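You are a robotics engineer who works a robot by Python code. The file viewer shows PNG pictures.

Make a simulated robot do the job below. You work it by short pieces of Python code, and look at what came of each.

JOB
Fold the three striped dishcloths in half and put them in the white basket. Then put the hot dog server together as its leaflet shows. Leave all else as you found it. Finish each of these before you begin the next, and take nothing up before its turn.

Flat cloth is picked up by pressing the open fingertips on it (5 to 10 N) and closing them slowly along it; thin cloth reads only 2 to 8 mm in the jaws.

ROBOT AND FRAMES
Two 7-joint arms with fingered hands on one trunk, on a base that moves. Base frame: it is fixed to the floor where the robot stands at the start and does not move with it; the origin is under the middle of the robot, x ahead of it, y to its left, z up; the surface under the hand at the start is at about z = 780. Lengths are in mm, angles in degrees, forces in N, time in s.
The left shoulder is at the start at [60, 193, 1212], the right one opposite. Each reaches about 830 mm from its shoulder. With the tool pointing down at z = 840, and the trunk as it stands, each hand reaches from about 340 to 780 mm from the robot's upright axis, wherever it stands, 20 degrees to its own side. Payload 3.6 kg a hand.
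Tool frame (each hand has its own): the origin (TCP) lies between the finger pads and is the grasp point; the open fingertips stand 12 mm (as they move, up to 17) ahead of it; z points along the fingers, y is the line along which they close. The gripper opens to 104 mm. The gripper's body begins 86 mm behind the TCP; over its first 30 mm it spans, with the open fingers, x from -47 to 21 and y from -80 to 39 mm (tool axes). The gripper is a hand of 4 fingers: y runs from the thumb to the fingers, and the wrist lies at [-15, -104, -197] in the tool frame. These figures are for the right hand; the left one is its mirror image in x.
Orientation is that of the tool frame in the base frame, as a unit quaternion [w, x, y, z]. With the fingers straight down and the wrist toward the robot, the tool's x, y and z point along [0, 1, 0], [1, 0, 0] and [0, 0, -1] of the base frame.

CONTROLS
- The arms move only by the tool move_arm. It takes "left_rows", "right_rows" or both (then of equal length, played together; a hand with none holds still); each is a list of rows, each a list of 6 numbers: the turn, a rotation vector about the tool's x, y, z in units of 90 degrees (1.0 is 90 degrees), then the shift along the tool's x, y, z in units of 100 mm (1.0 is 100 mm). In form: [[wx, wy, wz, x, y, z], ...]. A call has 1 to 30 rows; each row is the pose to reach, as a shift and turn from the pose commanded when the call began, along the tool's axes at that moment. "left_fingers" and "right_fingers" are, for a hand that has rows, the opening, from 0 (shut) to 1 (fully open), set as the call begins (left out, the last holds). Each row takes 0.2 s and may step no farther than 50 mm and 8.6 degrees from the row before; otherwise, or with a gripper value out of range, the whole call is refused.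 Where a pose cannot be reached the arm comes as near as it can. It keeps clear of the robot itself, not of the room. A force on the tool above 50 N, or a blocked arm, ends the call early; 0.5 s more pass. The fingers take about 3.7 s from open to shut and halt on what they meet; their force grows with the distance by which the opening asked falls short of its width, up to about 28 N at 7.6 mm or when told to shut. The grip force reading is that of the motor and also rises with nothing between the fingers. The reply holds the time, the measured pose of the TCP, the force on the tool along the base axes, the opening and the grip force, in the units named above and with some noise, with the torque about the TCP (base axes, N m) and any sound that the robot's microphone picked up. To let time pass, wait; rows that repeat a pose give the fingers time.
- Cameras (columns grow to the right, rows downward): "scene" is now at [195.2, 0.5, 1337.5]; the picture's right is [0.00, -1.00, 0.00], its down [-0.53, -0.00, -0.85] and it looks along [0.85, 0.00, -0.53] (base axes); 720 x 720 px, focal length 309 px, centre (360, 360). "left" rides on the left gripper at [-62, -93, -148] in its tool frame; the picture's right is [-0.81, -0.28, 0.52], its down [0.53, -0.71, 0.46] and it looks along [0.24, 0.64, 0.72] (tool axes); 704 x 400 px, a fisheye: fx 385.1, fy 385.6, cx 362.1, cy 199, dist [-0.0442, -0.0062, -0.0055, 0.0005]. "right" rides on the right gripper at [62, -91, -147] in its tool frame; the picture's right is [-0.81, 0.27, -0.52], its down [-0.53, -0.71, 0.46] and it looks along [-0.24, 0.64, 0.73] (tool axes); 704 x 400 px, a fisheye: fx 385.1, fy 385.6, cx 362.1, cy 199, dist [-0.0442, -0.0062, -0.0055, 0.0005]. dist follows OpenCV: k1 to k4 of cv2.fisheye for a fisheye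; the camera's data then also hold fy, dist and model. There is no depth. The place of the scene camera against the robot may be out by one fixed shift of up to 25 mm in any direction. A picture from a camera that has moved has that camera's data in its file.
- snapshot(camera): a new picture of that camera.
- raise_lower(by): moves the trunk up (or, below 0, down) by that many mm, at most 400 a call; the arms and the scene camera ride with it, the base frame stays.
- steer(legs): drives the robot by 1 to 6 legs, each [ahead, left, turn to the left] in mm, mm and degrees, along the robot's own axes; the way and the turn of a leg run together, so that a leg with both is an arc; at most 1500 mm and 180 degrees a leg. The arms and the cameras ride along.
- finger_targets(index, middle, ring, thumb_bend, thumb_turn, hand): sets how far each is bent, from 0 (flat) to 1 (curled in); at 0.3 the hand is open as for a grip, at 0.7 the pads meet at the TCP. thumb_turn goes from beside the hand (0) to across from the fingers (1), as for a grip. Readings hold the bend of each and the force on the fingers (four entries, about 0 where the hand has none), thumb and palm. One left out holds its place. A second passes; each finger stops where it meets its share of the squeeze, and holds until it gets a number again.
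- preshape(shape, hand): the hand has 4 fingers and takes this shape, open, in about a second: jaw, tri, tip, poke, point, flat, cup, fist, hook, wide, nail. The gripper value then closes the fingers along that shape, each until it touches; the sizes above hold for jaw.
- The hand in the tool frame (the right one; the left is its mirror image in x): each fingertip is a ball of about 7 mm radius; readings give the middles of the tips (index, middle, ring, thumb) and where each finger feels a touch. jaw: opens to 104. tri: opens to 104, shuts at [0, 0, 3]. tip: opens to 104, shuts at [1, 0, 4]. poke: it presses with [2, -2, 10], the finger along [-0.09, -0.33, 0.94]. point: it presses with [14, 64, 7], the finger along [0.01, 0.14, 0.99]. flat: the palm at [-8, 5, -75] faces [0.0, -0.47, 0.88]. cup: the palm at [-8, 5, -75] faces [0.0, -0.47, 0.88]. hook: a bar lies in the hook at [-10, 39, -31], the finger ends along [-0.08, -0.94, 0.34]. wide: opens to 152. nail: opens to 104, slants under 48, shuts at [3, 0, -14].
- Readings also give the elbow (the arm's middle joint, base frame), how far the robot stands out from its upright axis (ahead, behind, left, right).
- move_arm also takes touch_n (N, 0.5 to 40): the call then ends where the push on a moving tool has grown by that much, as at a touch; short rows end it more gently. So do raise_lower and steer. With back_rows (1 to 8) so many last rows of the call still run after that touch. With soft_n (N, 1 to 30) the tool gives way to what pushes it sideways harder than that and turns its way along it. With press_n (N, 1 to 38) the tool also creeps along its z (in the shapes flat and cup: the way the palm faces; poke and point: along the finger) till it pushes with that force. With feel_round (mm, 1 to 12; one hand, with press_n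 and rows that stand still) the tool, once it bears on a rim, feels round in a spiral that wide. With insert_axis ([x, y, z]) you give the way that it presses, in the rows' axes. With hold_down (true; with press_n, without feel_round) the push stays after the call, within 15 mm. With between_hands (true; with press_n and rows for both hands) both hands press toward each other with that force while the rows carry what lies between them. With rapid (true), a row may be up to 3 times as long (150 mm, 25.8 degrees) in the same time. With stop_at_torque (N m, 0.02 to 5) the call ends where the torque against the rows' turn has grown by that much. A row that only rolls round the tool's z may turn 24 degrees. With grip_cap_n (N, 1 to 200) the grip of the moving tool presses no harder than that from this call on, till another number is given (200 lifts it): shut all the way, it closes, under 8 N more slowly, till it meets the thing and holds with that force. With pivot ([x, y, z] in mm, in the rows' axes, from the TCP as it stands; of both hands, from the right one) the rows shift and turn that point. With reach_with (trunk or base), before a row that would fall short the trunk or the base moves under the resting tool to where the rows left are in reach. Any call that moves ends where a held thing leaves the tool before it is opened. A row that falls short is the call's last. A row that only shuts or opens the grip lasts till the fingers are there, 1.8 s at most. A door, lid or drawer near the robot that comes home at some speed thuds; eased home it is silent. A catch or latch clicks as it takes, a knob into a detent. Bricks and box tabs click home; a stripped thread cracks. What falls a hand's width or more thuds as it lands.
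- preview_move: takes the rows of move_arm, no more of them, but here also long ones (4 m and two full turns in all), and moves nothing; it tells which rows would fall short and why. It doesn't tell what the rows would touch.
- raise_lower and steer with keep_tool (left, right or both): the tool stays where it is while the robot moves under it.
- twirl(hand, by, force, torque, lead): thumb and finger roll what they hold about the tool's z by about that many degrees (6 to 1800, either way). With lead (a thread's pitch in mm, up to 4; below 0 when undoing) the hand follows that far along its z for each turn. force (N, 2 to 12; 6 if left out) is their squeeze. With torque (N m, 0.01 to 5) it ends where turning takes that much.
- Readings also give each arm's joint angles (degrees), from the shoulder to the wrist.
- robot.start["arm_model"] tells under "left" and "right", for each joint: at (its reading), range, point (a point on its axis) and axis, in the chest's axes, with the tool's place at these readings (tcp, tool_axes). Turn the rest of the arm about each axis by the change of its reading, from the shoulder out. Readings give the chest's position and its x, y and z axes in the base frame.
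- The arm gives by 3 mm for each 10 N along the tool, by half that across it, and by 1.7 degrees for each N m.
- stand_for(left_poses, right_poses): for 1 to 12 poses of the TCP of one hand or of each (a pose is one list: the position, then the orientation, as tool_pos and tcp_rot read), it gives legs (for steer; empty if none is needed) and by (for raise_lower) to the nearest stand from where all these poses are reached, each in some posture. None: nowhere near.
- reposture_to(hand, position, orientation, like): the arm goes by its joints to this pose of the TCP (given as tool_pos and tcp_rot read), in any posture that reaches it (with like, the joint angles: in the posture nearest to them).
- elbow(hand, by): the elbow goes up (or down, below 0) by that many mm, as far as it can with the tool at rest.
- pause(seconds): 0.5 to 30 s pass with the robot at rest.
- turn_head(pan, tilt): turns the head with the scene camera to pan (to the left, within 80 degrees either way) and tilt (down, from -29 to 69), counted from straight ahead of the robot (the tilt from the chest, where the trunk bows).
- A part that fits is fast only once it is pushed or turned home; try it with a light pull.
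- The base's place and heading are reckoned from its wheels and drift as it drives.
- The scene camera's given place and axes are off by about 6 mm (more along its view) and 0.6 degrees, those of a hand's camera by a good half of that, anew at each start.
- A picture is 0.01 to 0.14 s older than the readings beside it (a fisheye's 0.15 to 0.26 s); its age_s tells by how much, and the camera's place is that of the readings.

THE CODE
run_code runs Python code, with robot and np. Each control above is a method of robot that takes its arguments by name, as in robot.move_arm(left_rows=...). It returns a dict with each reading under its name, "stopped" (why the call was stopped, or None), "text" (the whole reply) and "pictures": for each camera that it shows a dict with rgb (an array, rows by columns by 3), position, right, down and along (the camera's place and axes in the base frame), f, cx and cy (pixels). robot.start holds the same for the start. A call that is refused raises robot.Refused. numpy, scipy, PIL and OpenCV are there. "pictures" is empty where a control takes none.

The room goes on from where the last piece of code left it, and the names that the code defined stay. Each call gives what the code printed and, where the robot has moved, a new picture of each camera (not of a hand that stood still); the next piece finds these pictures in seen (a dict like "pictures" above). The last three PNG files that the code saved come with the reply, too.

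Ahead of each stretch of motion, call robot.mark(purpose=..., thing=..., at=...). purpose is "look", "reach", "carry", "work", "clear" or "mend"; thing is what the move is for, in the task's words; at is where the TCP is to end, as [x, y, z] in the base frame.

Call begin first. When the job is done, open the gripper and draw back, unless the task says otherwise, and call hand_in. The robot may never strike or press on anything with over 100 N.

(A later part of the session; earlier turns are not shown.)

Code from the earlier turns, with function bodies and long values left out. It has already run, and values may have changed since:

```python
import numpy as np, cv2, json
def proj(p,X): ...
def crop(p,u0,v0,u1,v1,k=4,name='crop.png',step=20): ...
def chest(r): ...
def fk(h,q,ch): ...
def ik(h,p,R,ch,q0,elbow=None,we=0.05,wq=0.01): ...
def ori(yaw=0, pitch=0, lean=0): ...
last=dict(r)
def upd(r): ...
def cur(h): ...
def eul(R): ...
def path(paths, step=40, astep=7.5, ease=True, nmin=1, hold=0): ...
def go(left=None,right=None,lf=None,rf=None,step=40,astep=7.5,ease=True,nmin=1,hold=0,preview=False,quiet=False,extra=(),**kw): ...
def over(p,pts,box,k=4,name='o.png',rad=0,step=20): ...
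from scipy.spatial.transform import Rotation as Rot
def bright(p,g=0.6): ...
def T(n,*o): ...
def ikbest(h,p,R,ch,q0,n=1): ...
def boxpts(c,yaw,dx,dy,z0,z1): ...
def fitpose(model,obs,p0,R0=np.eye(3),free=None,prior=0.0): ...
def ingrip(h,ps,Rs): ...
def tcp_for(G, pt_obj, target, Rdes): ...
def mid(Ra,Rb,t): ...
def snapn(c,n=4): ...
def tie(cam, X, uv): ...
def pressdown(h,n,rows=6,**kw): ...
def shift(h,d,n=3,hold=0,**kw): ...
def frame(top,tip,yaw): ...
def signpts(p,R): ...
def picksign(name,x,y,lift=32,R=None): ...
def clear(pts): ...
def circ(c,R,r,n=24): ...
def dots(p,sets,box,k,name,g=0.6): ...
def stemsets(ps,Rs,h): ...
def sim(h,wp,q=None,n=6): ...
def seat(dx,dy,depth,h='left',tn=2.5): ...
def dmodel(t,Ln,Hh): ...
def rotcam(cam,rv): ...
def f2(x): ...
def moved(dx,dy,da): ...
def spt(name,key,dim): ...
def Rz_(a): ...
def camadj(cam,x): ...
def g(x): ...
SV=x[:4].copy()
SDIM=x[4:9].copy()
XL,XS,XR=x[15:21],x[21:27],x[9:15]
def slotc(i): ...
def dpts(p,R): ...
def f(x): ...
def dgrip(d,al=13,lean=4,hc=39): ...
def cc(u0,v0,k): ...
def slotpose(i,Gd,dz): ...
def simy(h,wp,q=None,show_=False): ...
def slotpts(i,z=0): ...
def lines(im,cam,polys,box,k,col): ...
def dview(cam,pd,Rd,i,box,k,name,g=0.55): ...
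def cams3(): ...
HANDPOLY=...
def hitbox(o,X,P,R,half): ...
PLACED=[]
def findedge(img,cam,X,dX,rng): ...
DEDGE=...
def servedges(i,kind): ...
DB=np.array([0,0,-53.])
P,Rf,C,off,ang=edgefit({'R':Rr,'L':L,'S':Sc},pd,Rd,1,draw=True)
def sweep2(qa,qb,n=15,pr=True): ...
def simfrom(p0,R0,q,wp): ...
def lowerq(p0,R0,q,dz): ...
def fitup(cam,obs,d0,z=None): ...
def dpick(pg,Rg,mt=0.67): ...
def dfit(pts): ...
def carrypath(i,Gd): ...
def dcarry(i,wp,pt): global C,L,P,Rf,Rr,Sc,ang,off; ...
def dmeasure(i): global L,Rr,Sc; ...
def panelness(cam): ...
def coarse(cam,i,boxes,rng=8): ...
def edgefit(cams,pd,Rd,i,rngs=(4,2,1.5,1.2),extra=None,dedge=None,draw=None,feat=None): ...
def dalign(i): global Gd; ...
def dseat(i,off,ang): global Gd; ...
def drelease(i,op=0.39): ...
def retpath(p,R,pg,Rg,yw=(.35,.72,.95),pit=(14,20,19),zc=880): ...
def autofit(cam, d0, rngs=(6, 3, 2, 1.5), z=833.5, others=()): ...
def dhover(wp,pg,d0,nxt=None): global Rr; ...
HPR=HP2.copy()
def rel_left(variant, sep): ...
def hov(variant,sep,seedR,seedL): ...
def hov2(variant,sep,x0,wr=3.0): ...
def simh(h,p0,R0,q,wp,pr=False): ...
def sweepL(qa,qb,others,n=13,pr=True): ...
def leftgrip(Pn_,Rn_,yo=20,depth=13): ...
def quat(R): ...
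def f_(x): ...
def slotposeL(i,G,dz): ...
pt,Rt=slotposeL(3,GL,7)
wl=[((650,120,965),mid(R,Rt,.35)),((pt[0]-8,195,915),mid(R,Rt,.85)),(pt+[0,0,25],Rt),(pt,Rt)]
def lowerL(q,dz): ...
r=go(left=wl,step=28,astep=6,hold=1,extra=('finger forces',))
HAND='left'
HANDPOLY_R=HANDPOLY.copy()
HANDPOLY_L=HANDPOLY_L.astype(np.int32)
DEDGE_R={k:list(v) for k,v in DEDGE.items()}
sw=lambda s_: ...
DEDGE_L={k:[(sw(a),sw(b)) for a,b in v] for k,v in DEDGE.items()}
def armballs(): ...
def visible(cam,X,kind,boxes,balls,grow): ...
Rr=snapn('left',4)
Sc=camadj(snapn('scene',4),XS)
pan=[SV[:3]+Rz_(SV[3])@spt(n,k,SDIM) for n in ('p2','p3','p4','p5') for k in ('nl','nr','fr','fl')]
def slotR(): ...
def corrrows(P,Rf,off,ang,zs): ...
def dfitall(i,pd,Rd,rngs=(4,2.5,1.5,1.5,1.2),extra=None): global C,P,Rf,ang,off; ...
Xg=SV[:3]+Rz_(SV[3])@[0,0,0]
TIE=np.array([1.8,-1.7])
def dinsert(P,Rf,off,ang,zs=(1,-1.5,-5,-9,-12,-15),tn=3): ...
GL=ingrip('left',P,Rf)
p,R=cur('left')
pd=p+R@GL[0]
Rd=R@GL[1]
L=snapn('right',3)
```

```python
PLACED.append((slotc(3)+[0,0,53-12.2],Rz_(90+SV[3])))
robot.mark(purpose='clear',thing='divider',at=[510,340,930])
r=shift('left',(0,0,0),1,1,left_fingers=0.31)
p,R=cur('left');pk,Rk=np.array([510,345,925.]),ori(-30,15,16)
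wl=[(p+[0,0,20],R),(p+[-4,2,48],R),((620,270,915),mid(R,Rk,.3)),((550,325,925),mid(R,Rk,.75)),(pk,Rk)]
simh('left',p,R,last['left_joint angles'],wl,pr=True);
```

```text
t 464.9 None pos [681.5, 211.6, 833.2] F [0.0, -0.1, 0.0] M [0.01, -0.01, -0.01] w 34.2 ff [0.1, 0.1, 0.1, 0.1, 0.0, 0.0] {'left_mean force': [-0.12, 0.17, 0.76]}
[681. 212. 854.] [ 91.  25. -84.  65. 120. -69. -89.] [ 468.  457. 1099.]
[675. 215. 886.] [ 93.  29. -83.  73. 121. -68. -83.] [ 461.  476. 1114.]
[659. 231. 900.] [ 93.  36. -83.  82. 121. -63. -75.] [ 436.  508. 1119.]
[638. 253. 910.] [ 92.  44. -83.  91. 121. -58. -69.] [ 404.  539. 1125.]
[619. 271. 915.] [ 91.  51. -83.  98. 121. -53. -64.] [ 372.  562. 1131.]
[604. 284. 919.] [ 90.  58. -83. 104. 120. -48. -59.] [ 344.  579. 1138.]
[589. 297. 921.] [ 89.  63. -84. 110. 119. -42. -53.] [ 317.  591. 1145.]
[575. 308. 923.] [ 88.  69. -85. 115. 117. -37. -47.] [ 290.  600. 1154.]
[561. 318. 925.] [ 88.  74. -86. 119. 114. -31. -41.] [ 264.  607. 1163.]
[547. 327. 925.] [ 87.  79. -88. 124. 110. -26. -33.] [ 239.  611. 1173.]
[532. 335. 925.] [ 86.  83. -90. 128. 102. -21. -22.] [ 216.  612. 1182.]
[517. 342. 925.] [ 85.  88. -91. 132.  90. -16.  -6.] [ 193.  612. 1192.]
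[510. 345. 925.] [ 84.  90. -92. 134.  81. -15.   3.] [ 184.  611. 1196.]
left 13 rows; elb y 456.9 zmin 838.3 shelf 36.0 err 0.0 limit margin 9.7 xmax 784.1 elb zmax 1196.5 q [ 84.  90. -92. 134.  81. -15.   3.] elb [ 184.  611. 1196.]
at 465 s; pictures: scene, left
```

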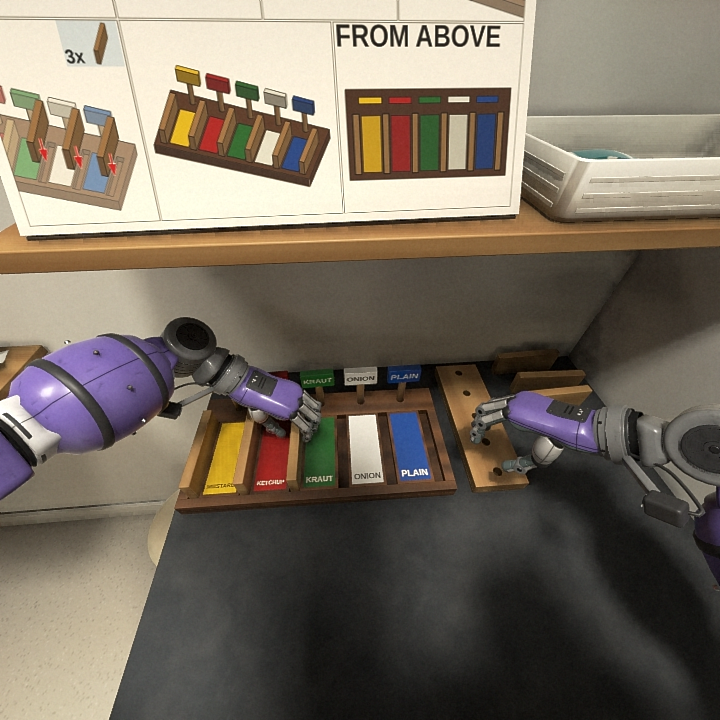

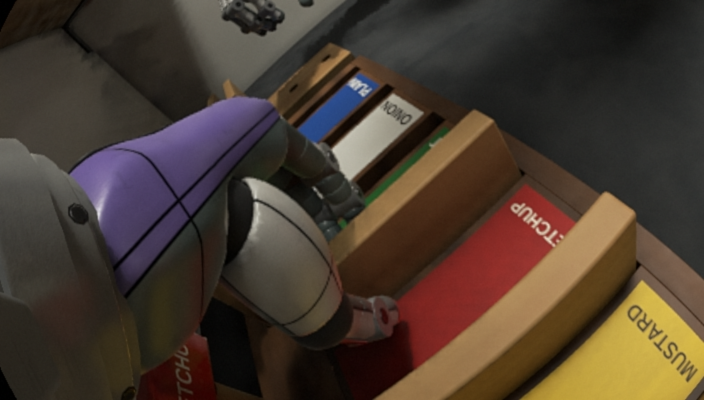

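```python
HAND='right'
pg,Rg,op=dgrip([733.5,-304.3,2.1]);p1,R1=cur('right')
wr=[(p1+[6,-12,0],mid(R1,Rg,.05)),(p1+[20,-45,0],mid(R1,Rg,.25)),((670,-220,895),mid(R1,Rg,.75)),(pg+[-4,12,62],Rg),(pg+[0,0,38],Rg)]
simy('right',wr)
robot.mark(purpose='reach',thing='divider',at=[float(v) for v in np.round(pg)])
r=go(left=wl,right=wr,step=26,astep=6,hold=1)
Rr=snapn('right',5);x4=autofit(Rr,np.array([733.5,-304.3,2.1]));P4=(np.array([x4[0],x4[1],x4[3]]),Rz_(x4[2]));x5=autofit(Rr,np.array([778,-317,-1.8]),others=[P4])
over(bright(Rr,0.5),dpts(*P4)+dpts(np.array([x5[0],x5[1],x5[3]]),Rz_(x5[2])),(170,90,470,390),3,'a.png');p,R=cur('right');print('tips',[np.round(p+R@np.array(t),1) for t in last['right_fingertips']])
```

```text
8 rows; elbow ymin -268 hand ymin -367 shelf 92.0 err 0.0 q [  9.  31.  35. 107.  43. -54. -14.] elb [ 290. -255.  955.]
t 468.5 stopped None | base [200.6, 104.6, 11.7] chest [241.0, 108.1, 1221.9] out [480.0, 260.0, 570.0, 540.0]
  left [510.1, 345.2, 925.6] ypl [-30.1  15.   16. ] F [0.3, -0.2, 0.2] w 33.6 g 0.1 elb [184.0, 611.1, 1197.0] q [83, 90, -91, 134, 82, -15, 2]
  right [723.5, -302.2, 860.9] ypl [ 2.5 17.1  3.9] F [0.1, 0.3, 0.2] w 40.3 g 0.1 elb [288.0, -259.0, 959.0] q [8, 32, 34, 106, 44, -53, -13]
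  * left joints allow a turn about the tool's z of [0.0, 0.0]
  * right joints allow a turn about the tool's z of [250.0, -180.0]
divider [ 734.3 -301.6    2.1  832.6] 63 rms 0.56
divider [ 777.9 -313.5   -1.9  833.6] 28 rms 0.61
tips [array([ 750. , -294.1,  864.5]), array([ 751.6, -312. ,  866.5]), array([ 750.5, -327.5,  870.9]), array([ 697.7, -304.1,  849.8])]
at 469 s; pictures: scene, right, left, a.png
```

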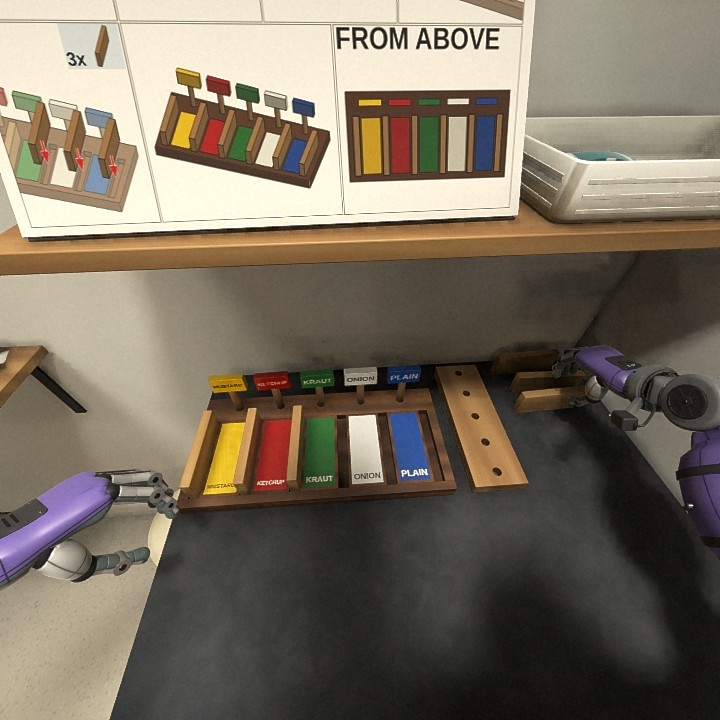

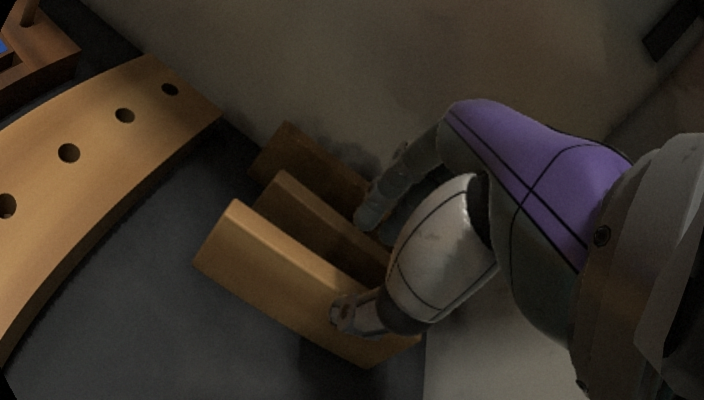

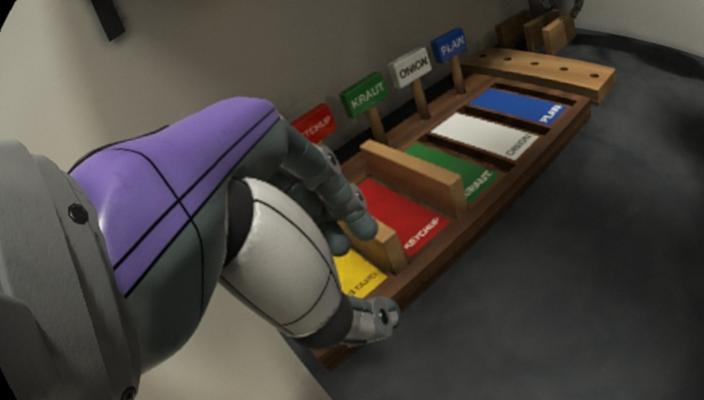

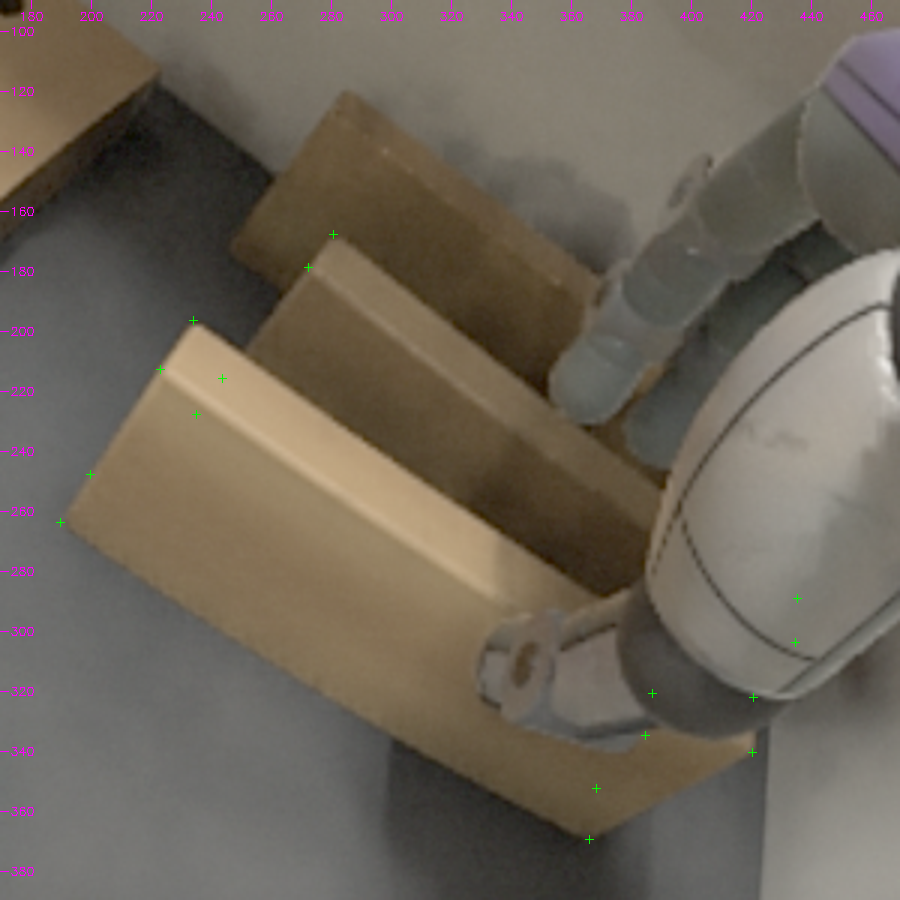

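```python
Lw=snapn('left',5);HAND='left';Lt=coarse(Lw,5,PLACED);HAND='right'
Rm_=np.array([Lt[k] for k in('right','down','along')]).T@np.array([Lw[k] for k in('right','down','along')]);XL=np.r_[Rot.from_matrix(Rm_).as_rotvec(),0,0,0]
pg,Rg,op=dgrip([x4[0]+0.5,x4[1],x4[2]]);print(pg)
dpick(pg,Rg)
robot.mark(purpose='carry',thing='divider',at=[659,120,858])
p,R=cur('right');r=go(right=[(p+[-8,0,26],R),(p+[-22,8,52],R)],step=20,hold=1,quiet=True);print(r['stopped'],r['right_finger forces'],r['right_force'])
Rr=snapn('right',4);crop(bright(Rr,0.55),200,125,490,375,4,'a.png');
```

```text
coarse [29.9 -2.  -2.5] 182
[ 724.8 -299.8  823.4]
None [725.1, -299.3, 822.8] [-0.7, 0.0, 0.1] [0.1, 0.1, 0.1, 0.1, 0.1, 0.0]
[-0.6, 0.4, 0.1] [11.2, 6.9, 0.0, 0.1, 18.0, 0.0] [0.62, 0.6, 0.54, 0.66, 1.0] [[8.8, 19.4, 3.4], [-10.9, 17.6, 6.4], [-27.1, 27.1, -0.2], [3.3, -7.4, 2.1]] 10.9
None [11.2, 6.7, 0.0, 0.0, 18.0, 0.1] [-0.3, 0.0, -1.0]
at 472 s; pictures: scene, right, a.png
```

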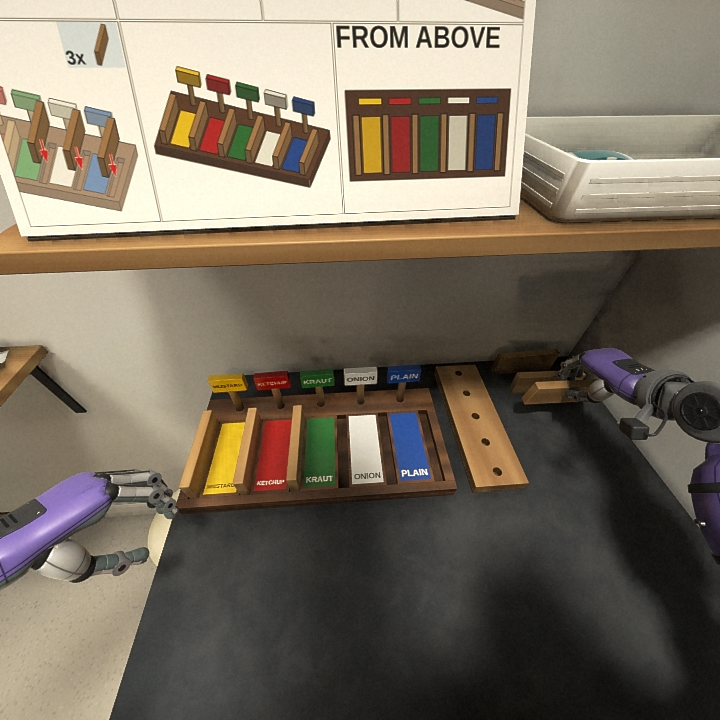

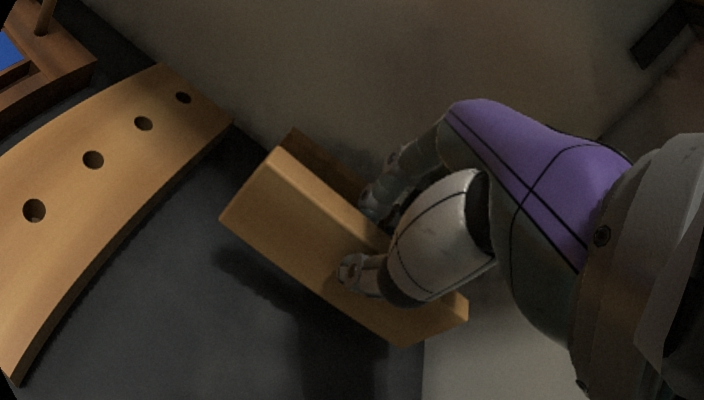

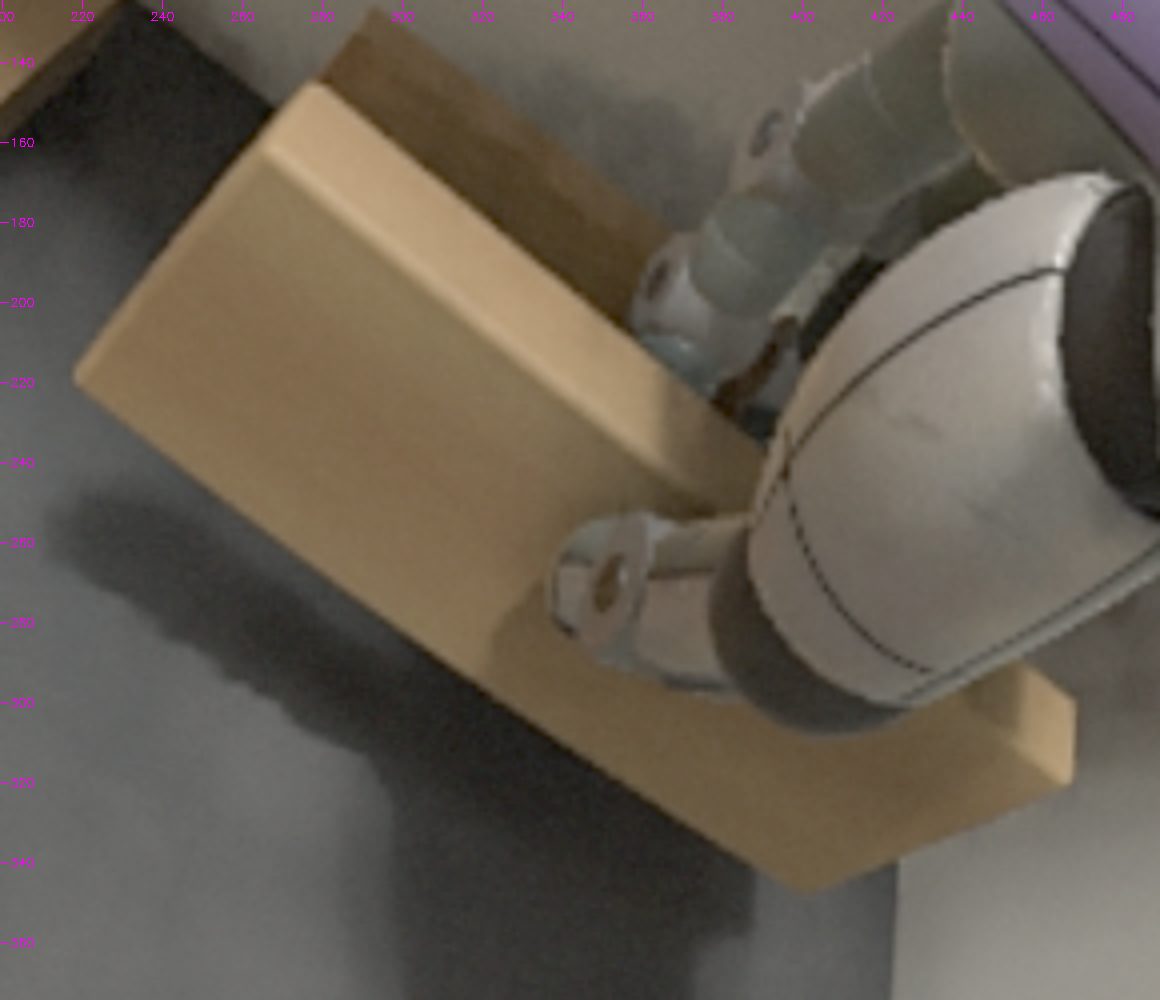

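```python
Gd=dfit(dict(tbl=(314,76),tfl=(260,146),bfl=(70,378),bfr=(808,900),tfr=(1074,786),tbr=(1078,700)))
def carrypath(i,Gd,fr=((.25,.12),(.55,.5),(.82,.9))):
    pt,Rt=slotpose(i,Gd,7);p,R=cur('right');y0=p[1];y1=pt[1]
    wp=[((p[0]+(662-p[0])*min(1,t*3.2),y0+(y1-y0)*t,z),mid(R,Rt,s_)) for (t,s_),z in zip(fr,(882,882,878))]
    return wp+[(pt+[0,-8,12],Rt),(pt,Rt)],pt,Rt
def dcheck(wp):
    out=path({'right':wp})['right'];q=simy('right',wp)
    Pn=[HPR[:,:3]@B.T+a for a,B in out]
    print('signs gap',round(min(min(np.linalg.norm(np.maximum(0,np.maximum([752,-28,780]-X_,X_-[770,356,902])))-rr for X_,rr in list(zip(P_,HPR[:,3]))+[(v,0) for v in dpts(a+B@Gd[0],B@Gd[1])]) for P_,(a,B) in zip(Pn,out))))
    return q
def dcarry(i,wp,pt):
    robot.mark(purpose='carry',thing='divider',at=[float(v) for v in np.round(pt)])
    r=go(right=wp,quiet=True,hold=1,step=32,astep=7);print(r['stopped'],r['right_tool_pos'],r['right_force'],r['right_finger forces'],r['right_elbow'],r['right_joint angles'])
    dmeasure(i)
wp,pt,Rt=carrypath(4,Gd);print(pt,eul(Rt));q=dcheck(wp)
assert fk('right',q,chest(last))[2][3][1]>-310
```

```text
pos [ 709.4 -293.2  888.1] yaw,pitch,roll [ 0.6 -5.7  2.7] extra [] res [-0.5, 0.2, 0.4, -0.5, -0.0, 0.3, 0.3, -0.6, 0.2, -0.1, -0.4, 0.8]
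[658.4 119.7 856.4] [91.2 11.2  6.6]
15 rows; elbow ymin -271 hand ymin -338 shelf 71.0 err 0.0 q [ 41.  28. -22. 106.  67. -75. -53.] elb [ 432. -187.  952.]
signs gap 17
at 472 s; pictures: none, as the robot has not moved
```

```python
def carrypath(i,Gd,fr=((.25,.12),(.55,.5),(.82,.9)),xm=640):
    pt,Rt=slotpose(i,Gd,7);p,R=cur('right');y0=p[1];y1=pt[1]
    wp=[((p[0]+(xm-p[0])*min(1,t*3.2),y0+(y1-y0)*t,z),mid(R,Rt,s_)) for (t,s_),z in zip(fr,(882,882,878))]
    return wp+[(pt+[-4,-8,12],Rt),(pt,Rt)],pt,Rt
wp,pt,Rt=carrypath(4,Gd);q=dcheck(wp)
dcarry(4,wp,pt)
```

```text
16 rows; elbow ymin -276 hand ymin -340 shelf 72.0 err 0.0 q [ 41.  28. -22. 106.  67. -75. -53.] elb [ 433. -188.  953.]
signs gap 23
None [659.2, 120.2, 856.4] [-0.6, 0.6, -0.8] [11.2, 6.6, 0.1, 0.0, 17.8, 0.0] [438.0, -195.0, 959.0] [42.7, 29.7, -24.2, 106.1, 69.0, -72.6, -51.6]
predicted [0.6 0.5 7. ]
coarse [14.  2. -3.] 65
R [(56, 0.55), (58, 0.27)] L [(53, 0.49), (58, 0.43)] S [(34, 0.24), (116, 0.19)] 
bottom centre - slot [ 0.6 -2.5  7.8] rot about x,y,z [-1.5  0.1 -0.6]
angles [-1.5  0.1 -0.6]
at 476 s; pictures: scene, right, a.png, b.png, c.png
```

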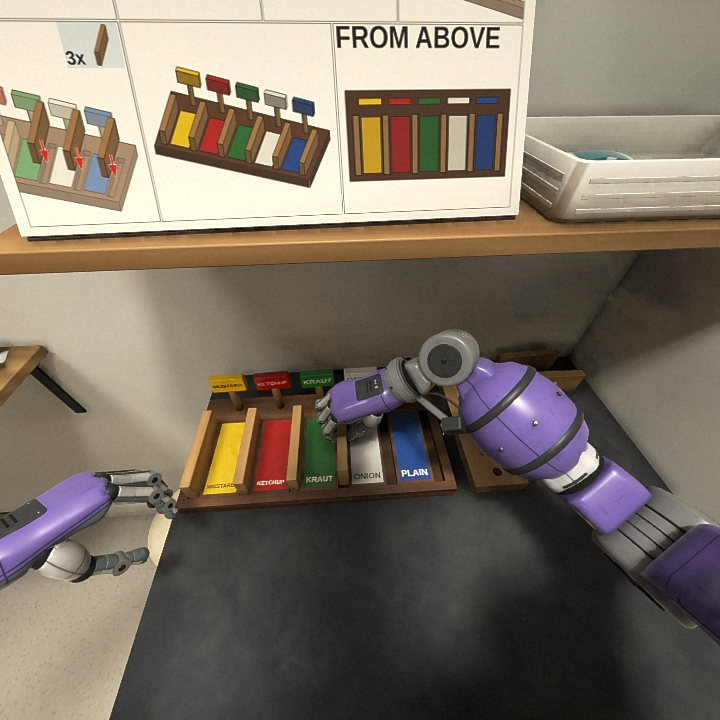

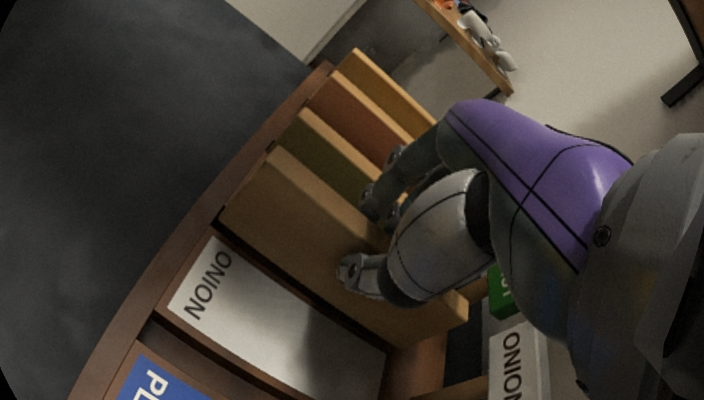

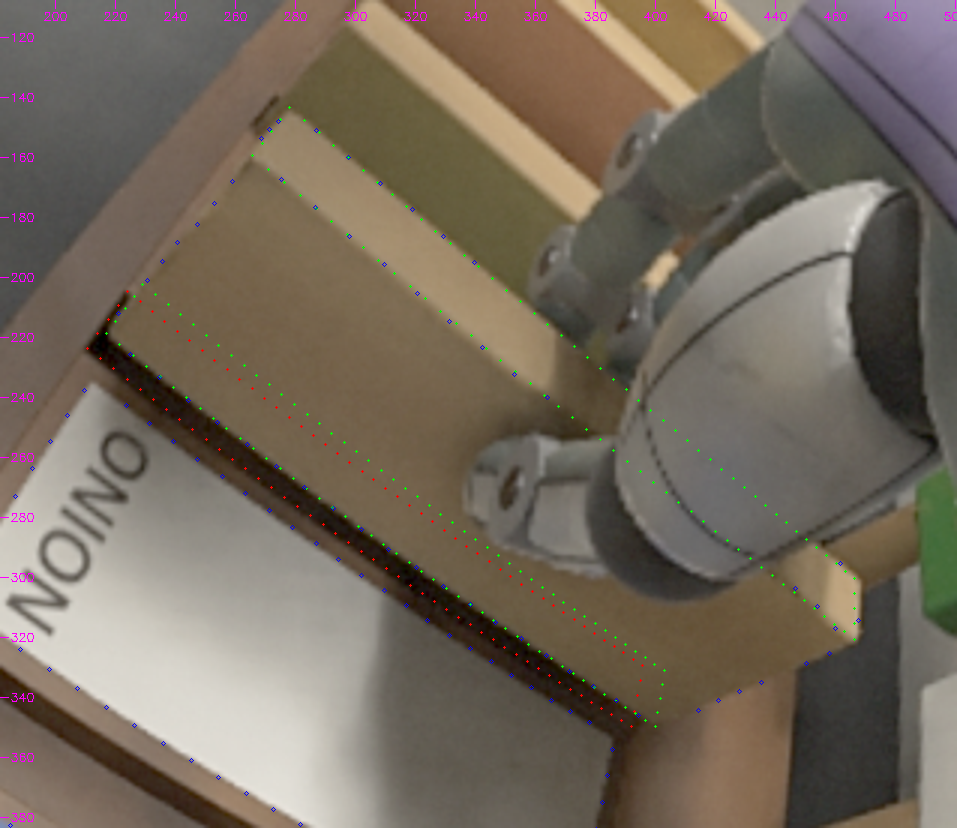

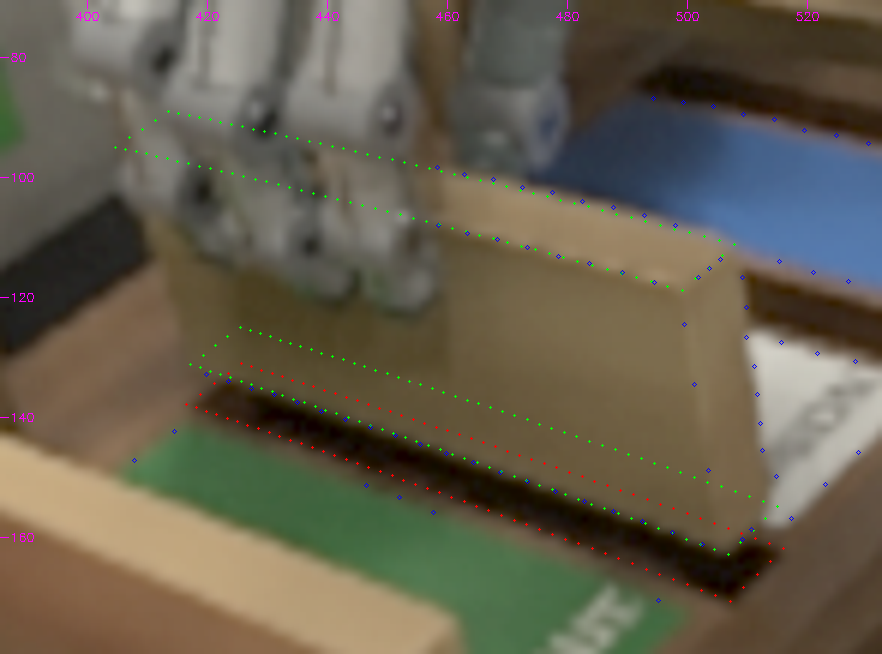

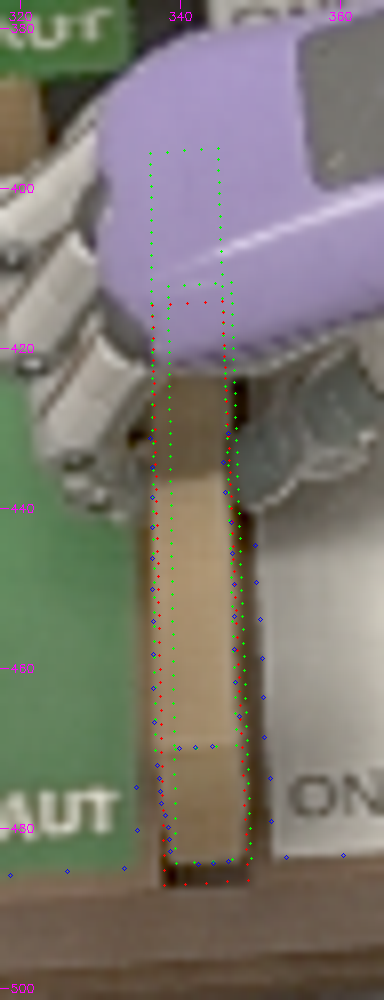

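```python
off=off*[1,.85,1];ang=ang*.8
dalign(4)
```

```text
[659.6, 121.1, 852.6] [-1.0, 0.8, -1.0]
predicted [ 1.1 -0.7  4.1]
coarse [18.2  0.5 -2. ] 65
R [(60, 0.38), (54, 0.24)] L [(52, 0.39), (64, 0.43)] S [(33, 0.24), (112, 0.17)] 
bottom centre - slot [1.3 0.6 3.1] rot about x,y,z [ 0.3 -0.   0. ]
angles [ 0.3 -0.   0. ]
at 477 s; pictures: scene, right, a.png, b.png, c.png
```

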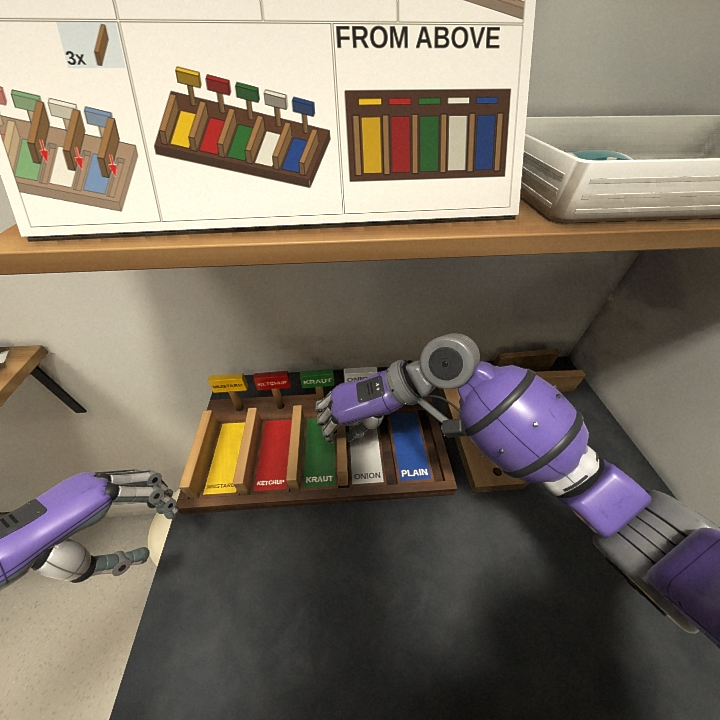

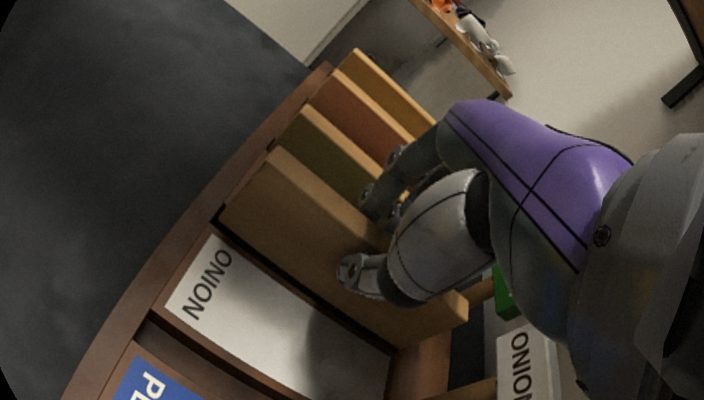

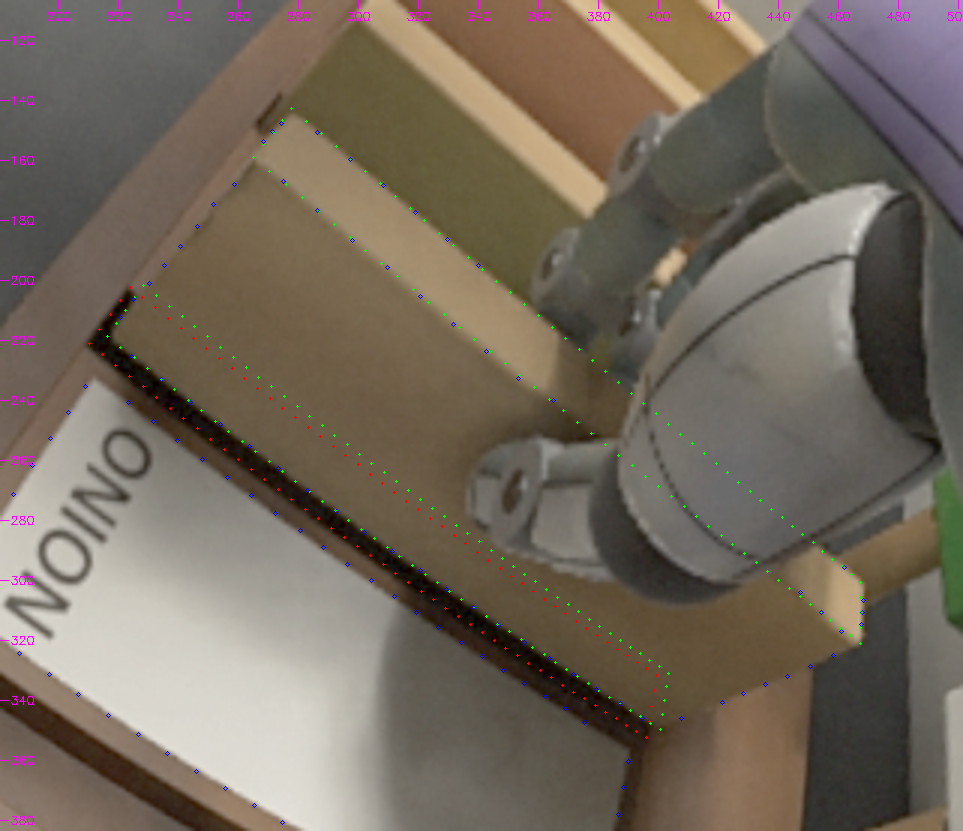

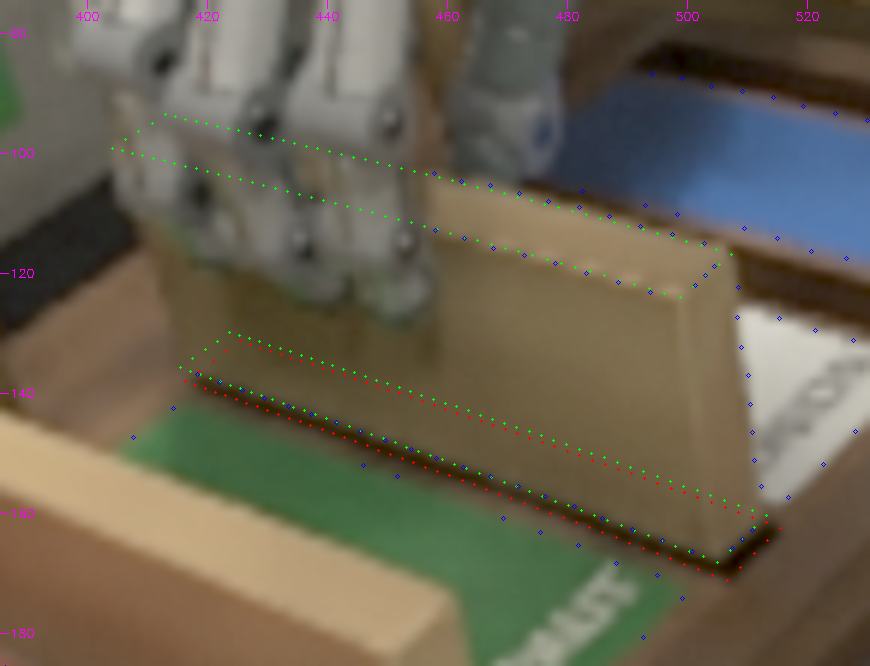

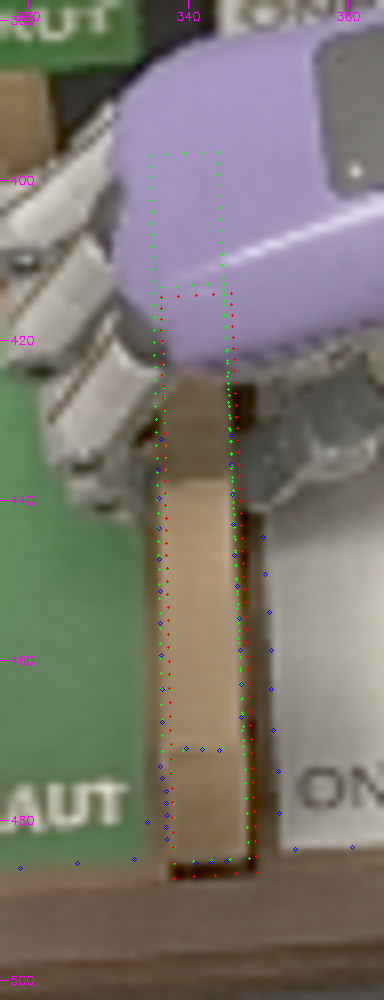

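```python
d=dseat(4,off,ang)
```

```text
stopped in row 6 (right hand): the force on the tool changed by as much as was asked; the commanded pose now lies on the row's line, as far along as the tool got [657.9, 121.4, 837.0] [-1.1, 0.7, 0.8] [-0.06, -0.15, -0.11] [11.8, 6.9, 0.1, 0.0, 18.5, 0.1] None
bottom - slot [ -0.4   0.9 -12.5]
at 479 s; pictures: scene, right, a.png, b.png
```

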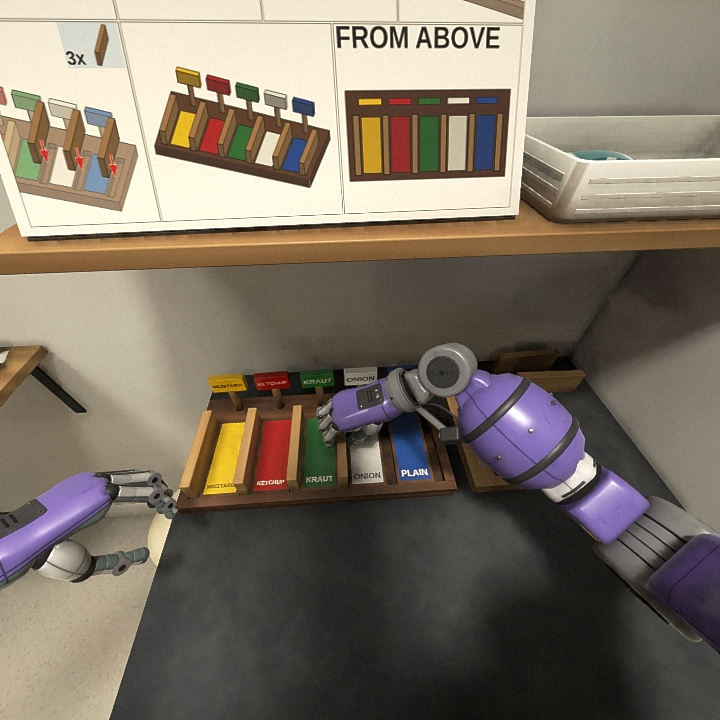

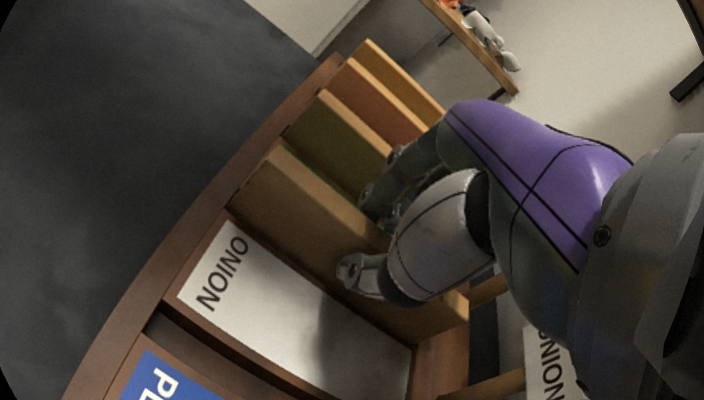

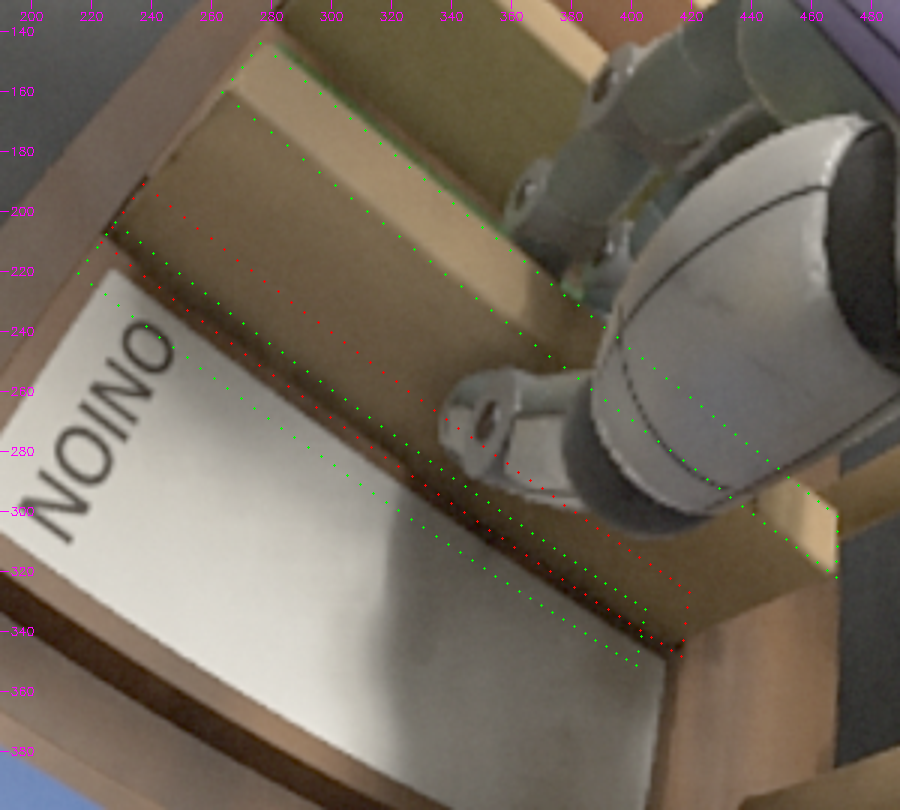

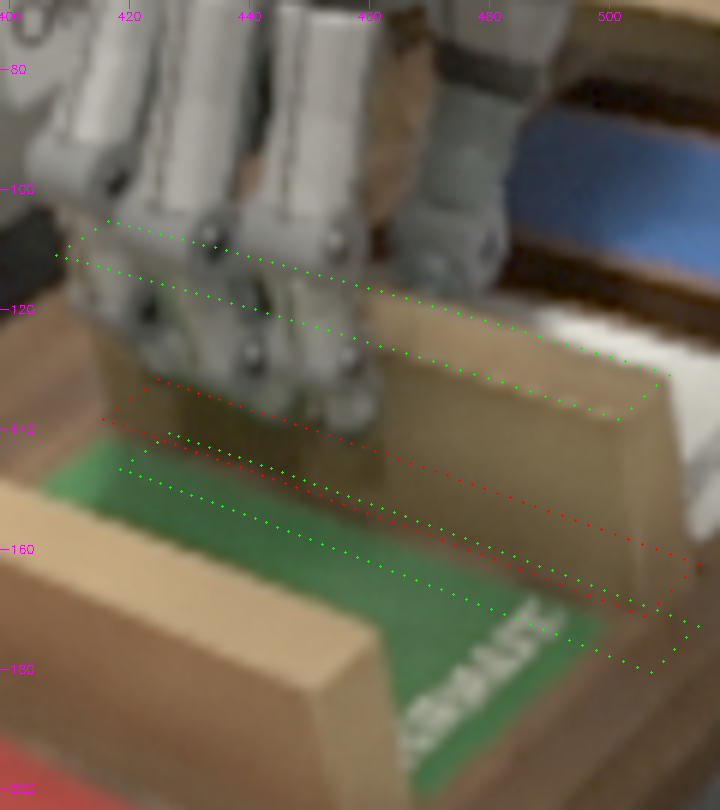

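```python
drelease(4)
print(last['right_finger forces'],last['right_force'],last['right_fingertips'])
p,R=cur('right');print(p,eul(R))
pg,Rg,op=dgrip([778,-314,-1.9]);print(pg,eul(Rg),op)
```

```text
t 479.7 None pos [658.1, 121.3, 836.8] F [-1.1, 0.6, -0.1] M [-0.05, -0.14, -0.11] w 19.0 ff [0.1, 0.0, 0.0, 0.0, 0.0, 0.0] {'right_mean force': [-1.21, 0.77, 0.78]}
[40.9, 29.2, -24.3, 103.4, 69.9, -69.9, -55.9] [430.0, -194.0, 955.0]
[0.1, 0.0, 0.0, 0.0, 0.0, 0.0] [-1.1, 0.6, -0.1] [[8.0, 22.8, 3.4], [-12.2, 20.6, 7.4], [-27.8, 31.1, -0.1], [4.1, -9.6, 2.2]]
[658.1 121.3 836.8] [91.6 12.4  6.5]
[ 768.1 -311.4  823.4] [-1.9 17.   4. ] 0.39166228181452034
at 480 s; pictures: scene, right
```

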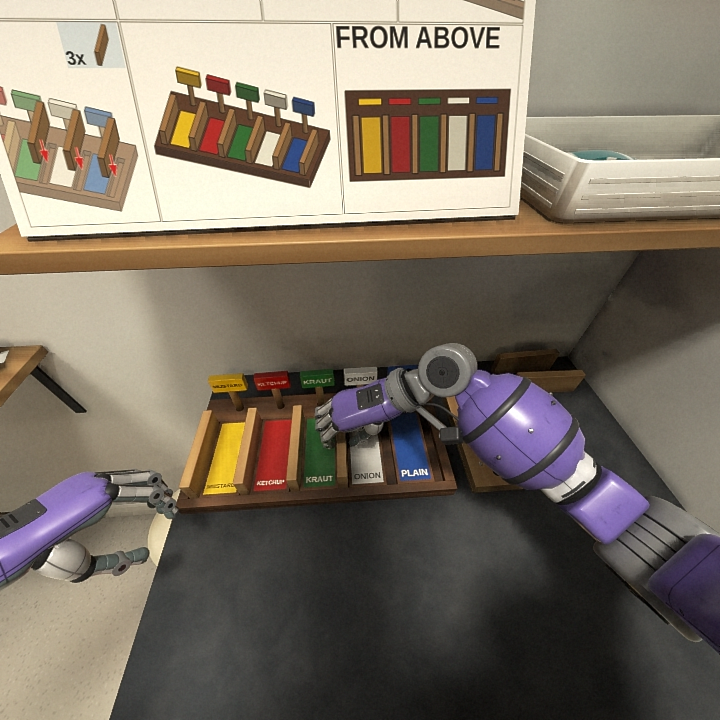

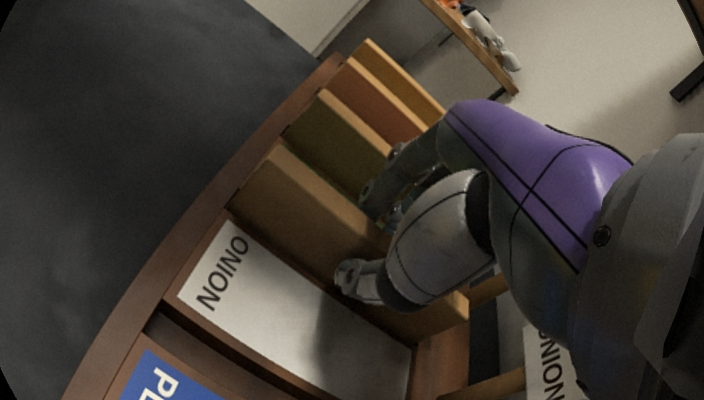

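```python
r=robot.snapshot(camera='right');print(r.get('right_width'),r.get('right_fingertips'),r.get('right_finger forces'))
print(r['text'][:800])
def ret2(p,R,pg,Rg,yw=(.25,.6,.9),pit=(14,20,19),zc=892):
    wp=[(p+[0,0,18],R),(p+[-2,-6,42],R)]
    y0=p[1]-8;y1=pg[1];e0=eul(R);e1=eul(Rg)
    for t,s_,pp in zip((.27,.55,.8),yw,pit):
        y=y0+(y1-y0)*t;x_=655 if y>-70 else 655+(pg[0]-655)*min(1,(-70-y)/(-70-y1)*1.05)
        wp.append(((x_,y,zc),ori(e0[0]+(e1[0]-e0[0])*s_,pp,3)))
    return wp+[(pg+[-4,12,62],Rg),(pg+[0,0,38],Rg)]
wp=ret2(p,R,pg,Rg)
for a,B in wp: print(np.round(a),eul(B))
q=simy('right',wp,show_=True)
```

```text
None None None
taken
[658. 121. 855.] [91.6 12.4  6.5]
[656. 115. 879.] [91.6 12.4  6.5]
[655.  -1. 892.] [68.2 14.   3. ]
[ 680. -120.  892.] [35.5 20.   3. ]
[ 732. -226.  892.] [ 7.4 19.   3. ]
[ 764. -299.  885.] [-1.9 17.   4. ]
[ 768. -311.  861.] [-1.9 17.   4. ]
[658. 121. 858.] [ 42.  30. -24. 106.  70. -72. -53.] [ 436. -196.  959.]
[656. 108. 882.] [ 41.  32. -21. 111.  71. -73. -48.] [ 434. -209.  964.]
[655.  75. 888.] [ 36.  36. -15. 115.  71. -71. -43.] [ 412. -233.  966.]
[655.  33. 891.] [ 29.  39.  -7. 118.  72. -69. -40.] [ 385. -258.  973.]
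[655.  -3. 892.] [ 22.  41.   0. 120.  72. -67. -38.] [ 359. -274.  977.]
[657. -31. 892.] [ 15.  41.   7. 122.  71. -64. -36.] [ 332. -280.  977.]
[661. -56. 892.] [ 11.  39.  13. 123.  68. -62. -34.] [ 310. -280.  974.]
[668. -81. 892.] [  7.  37.  18. 124.  66. -60. -31.] [ 293. -276.  971.]
[ 675. -105.  892.] [  5.  34.  21. 124.  63. -58. -29.] [ 280. -269.  966.]
[ 683. -130.  892.] [  4.  32.  25. 123.  59. -57. -25.] [ 272. -263.  962.]
[ 694. -156.  892.] [  5.  31.  26. 122.  54. -57. -21.] [ 274. -256.  957.]
[ 708. -182.  892.] [  8.  29.  28. 120.  48. -58. -16.] [ 281. -248.  951.]
[ 723. -209.  892.] [ 10.  28.  29. 118.  42. -59. -12.] [ 292. -242.  947.]
[ 738. -240.  892.] [ 14.  29.  30. 114.  38. -60.  -9.] [ 307. -241.  946.]
[ 755. -278.  889.] [ 17.  31.  31. 108.  37. -59.  -8.] [ 325. -248.  952.]
[ 766. -305.  880.] [ 19.  32.  31. 102.  35. -58.  -8.] [ 336. -250.  955.]
[ 768. -311.  861.] [ 19.  32.  30.  99.  36. -54. -11.] [ 336. -248.  954.]
17 rows; elbow ymin -280 hand ymin -365 shelf 63.0 err 0.0 q [ 19.  32.  30.  99.  36. -54. -11.] elb [ 336. -248.  954.]
at 480 s; pictures: none, as the robot has not moved
```

```python
robot.mark(purpose='reach',thing='divider',at=[float(v) for v in np.round(pg+[0,0,38])])
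r=go(right=wp,step=28,astep=6,hold=1,quiet=True,rf=0.39)
print(r['stopped'],r['right_tool_pos'],r['right_force'],r['right_width'],r['right_elbow'],r['right_joint angles'])
Rr=snapn('right',5); x=autofit(Rr,np.array([778,-314,-1.9]))
x6=autofit(Rr,np.array([838,-297,2.]),others=[(np.array([x[0],x[1],x[3]]),Rz_(x[2]))])
```

```text
None [766.7, -312.3, 862.5] [-0.3, 0.1, 0.1] 41.7 [331.0, -262.0, 962.0] [17.1, 34.4, 28.3, 99.0, 36.7, -52.8, -7.3]
divider [ 779.1 -314.9   -1.9  829.1] 62 rms 1.28
divider [ 833.9 -295.9    2.5  833.6] 38 rms 0.57
at 485 s; pictures: scene, right
```

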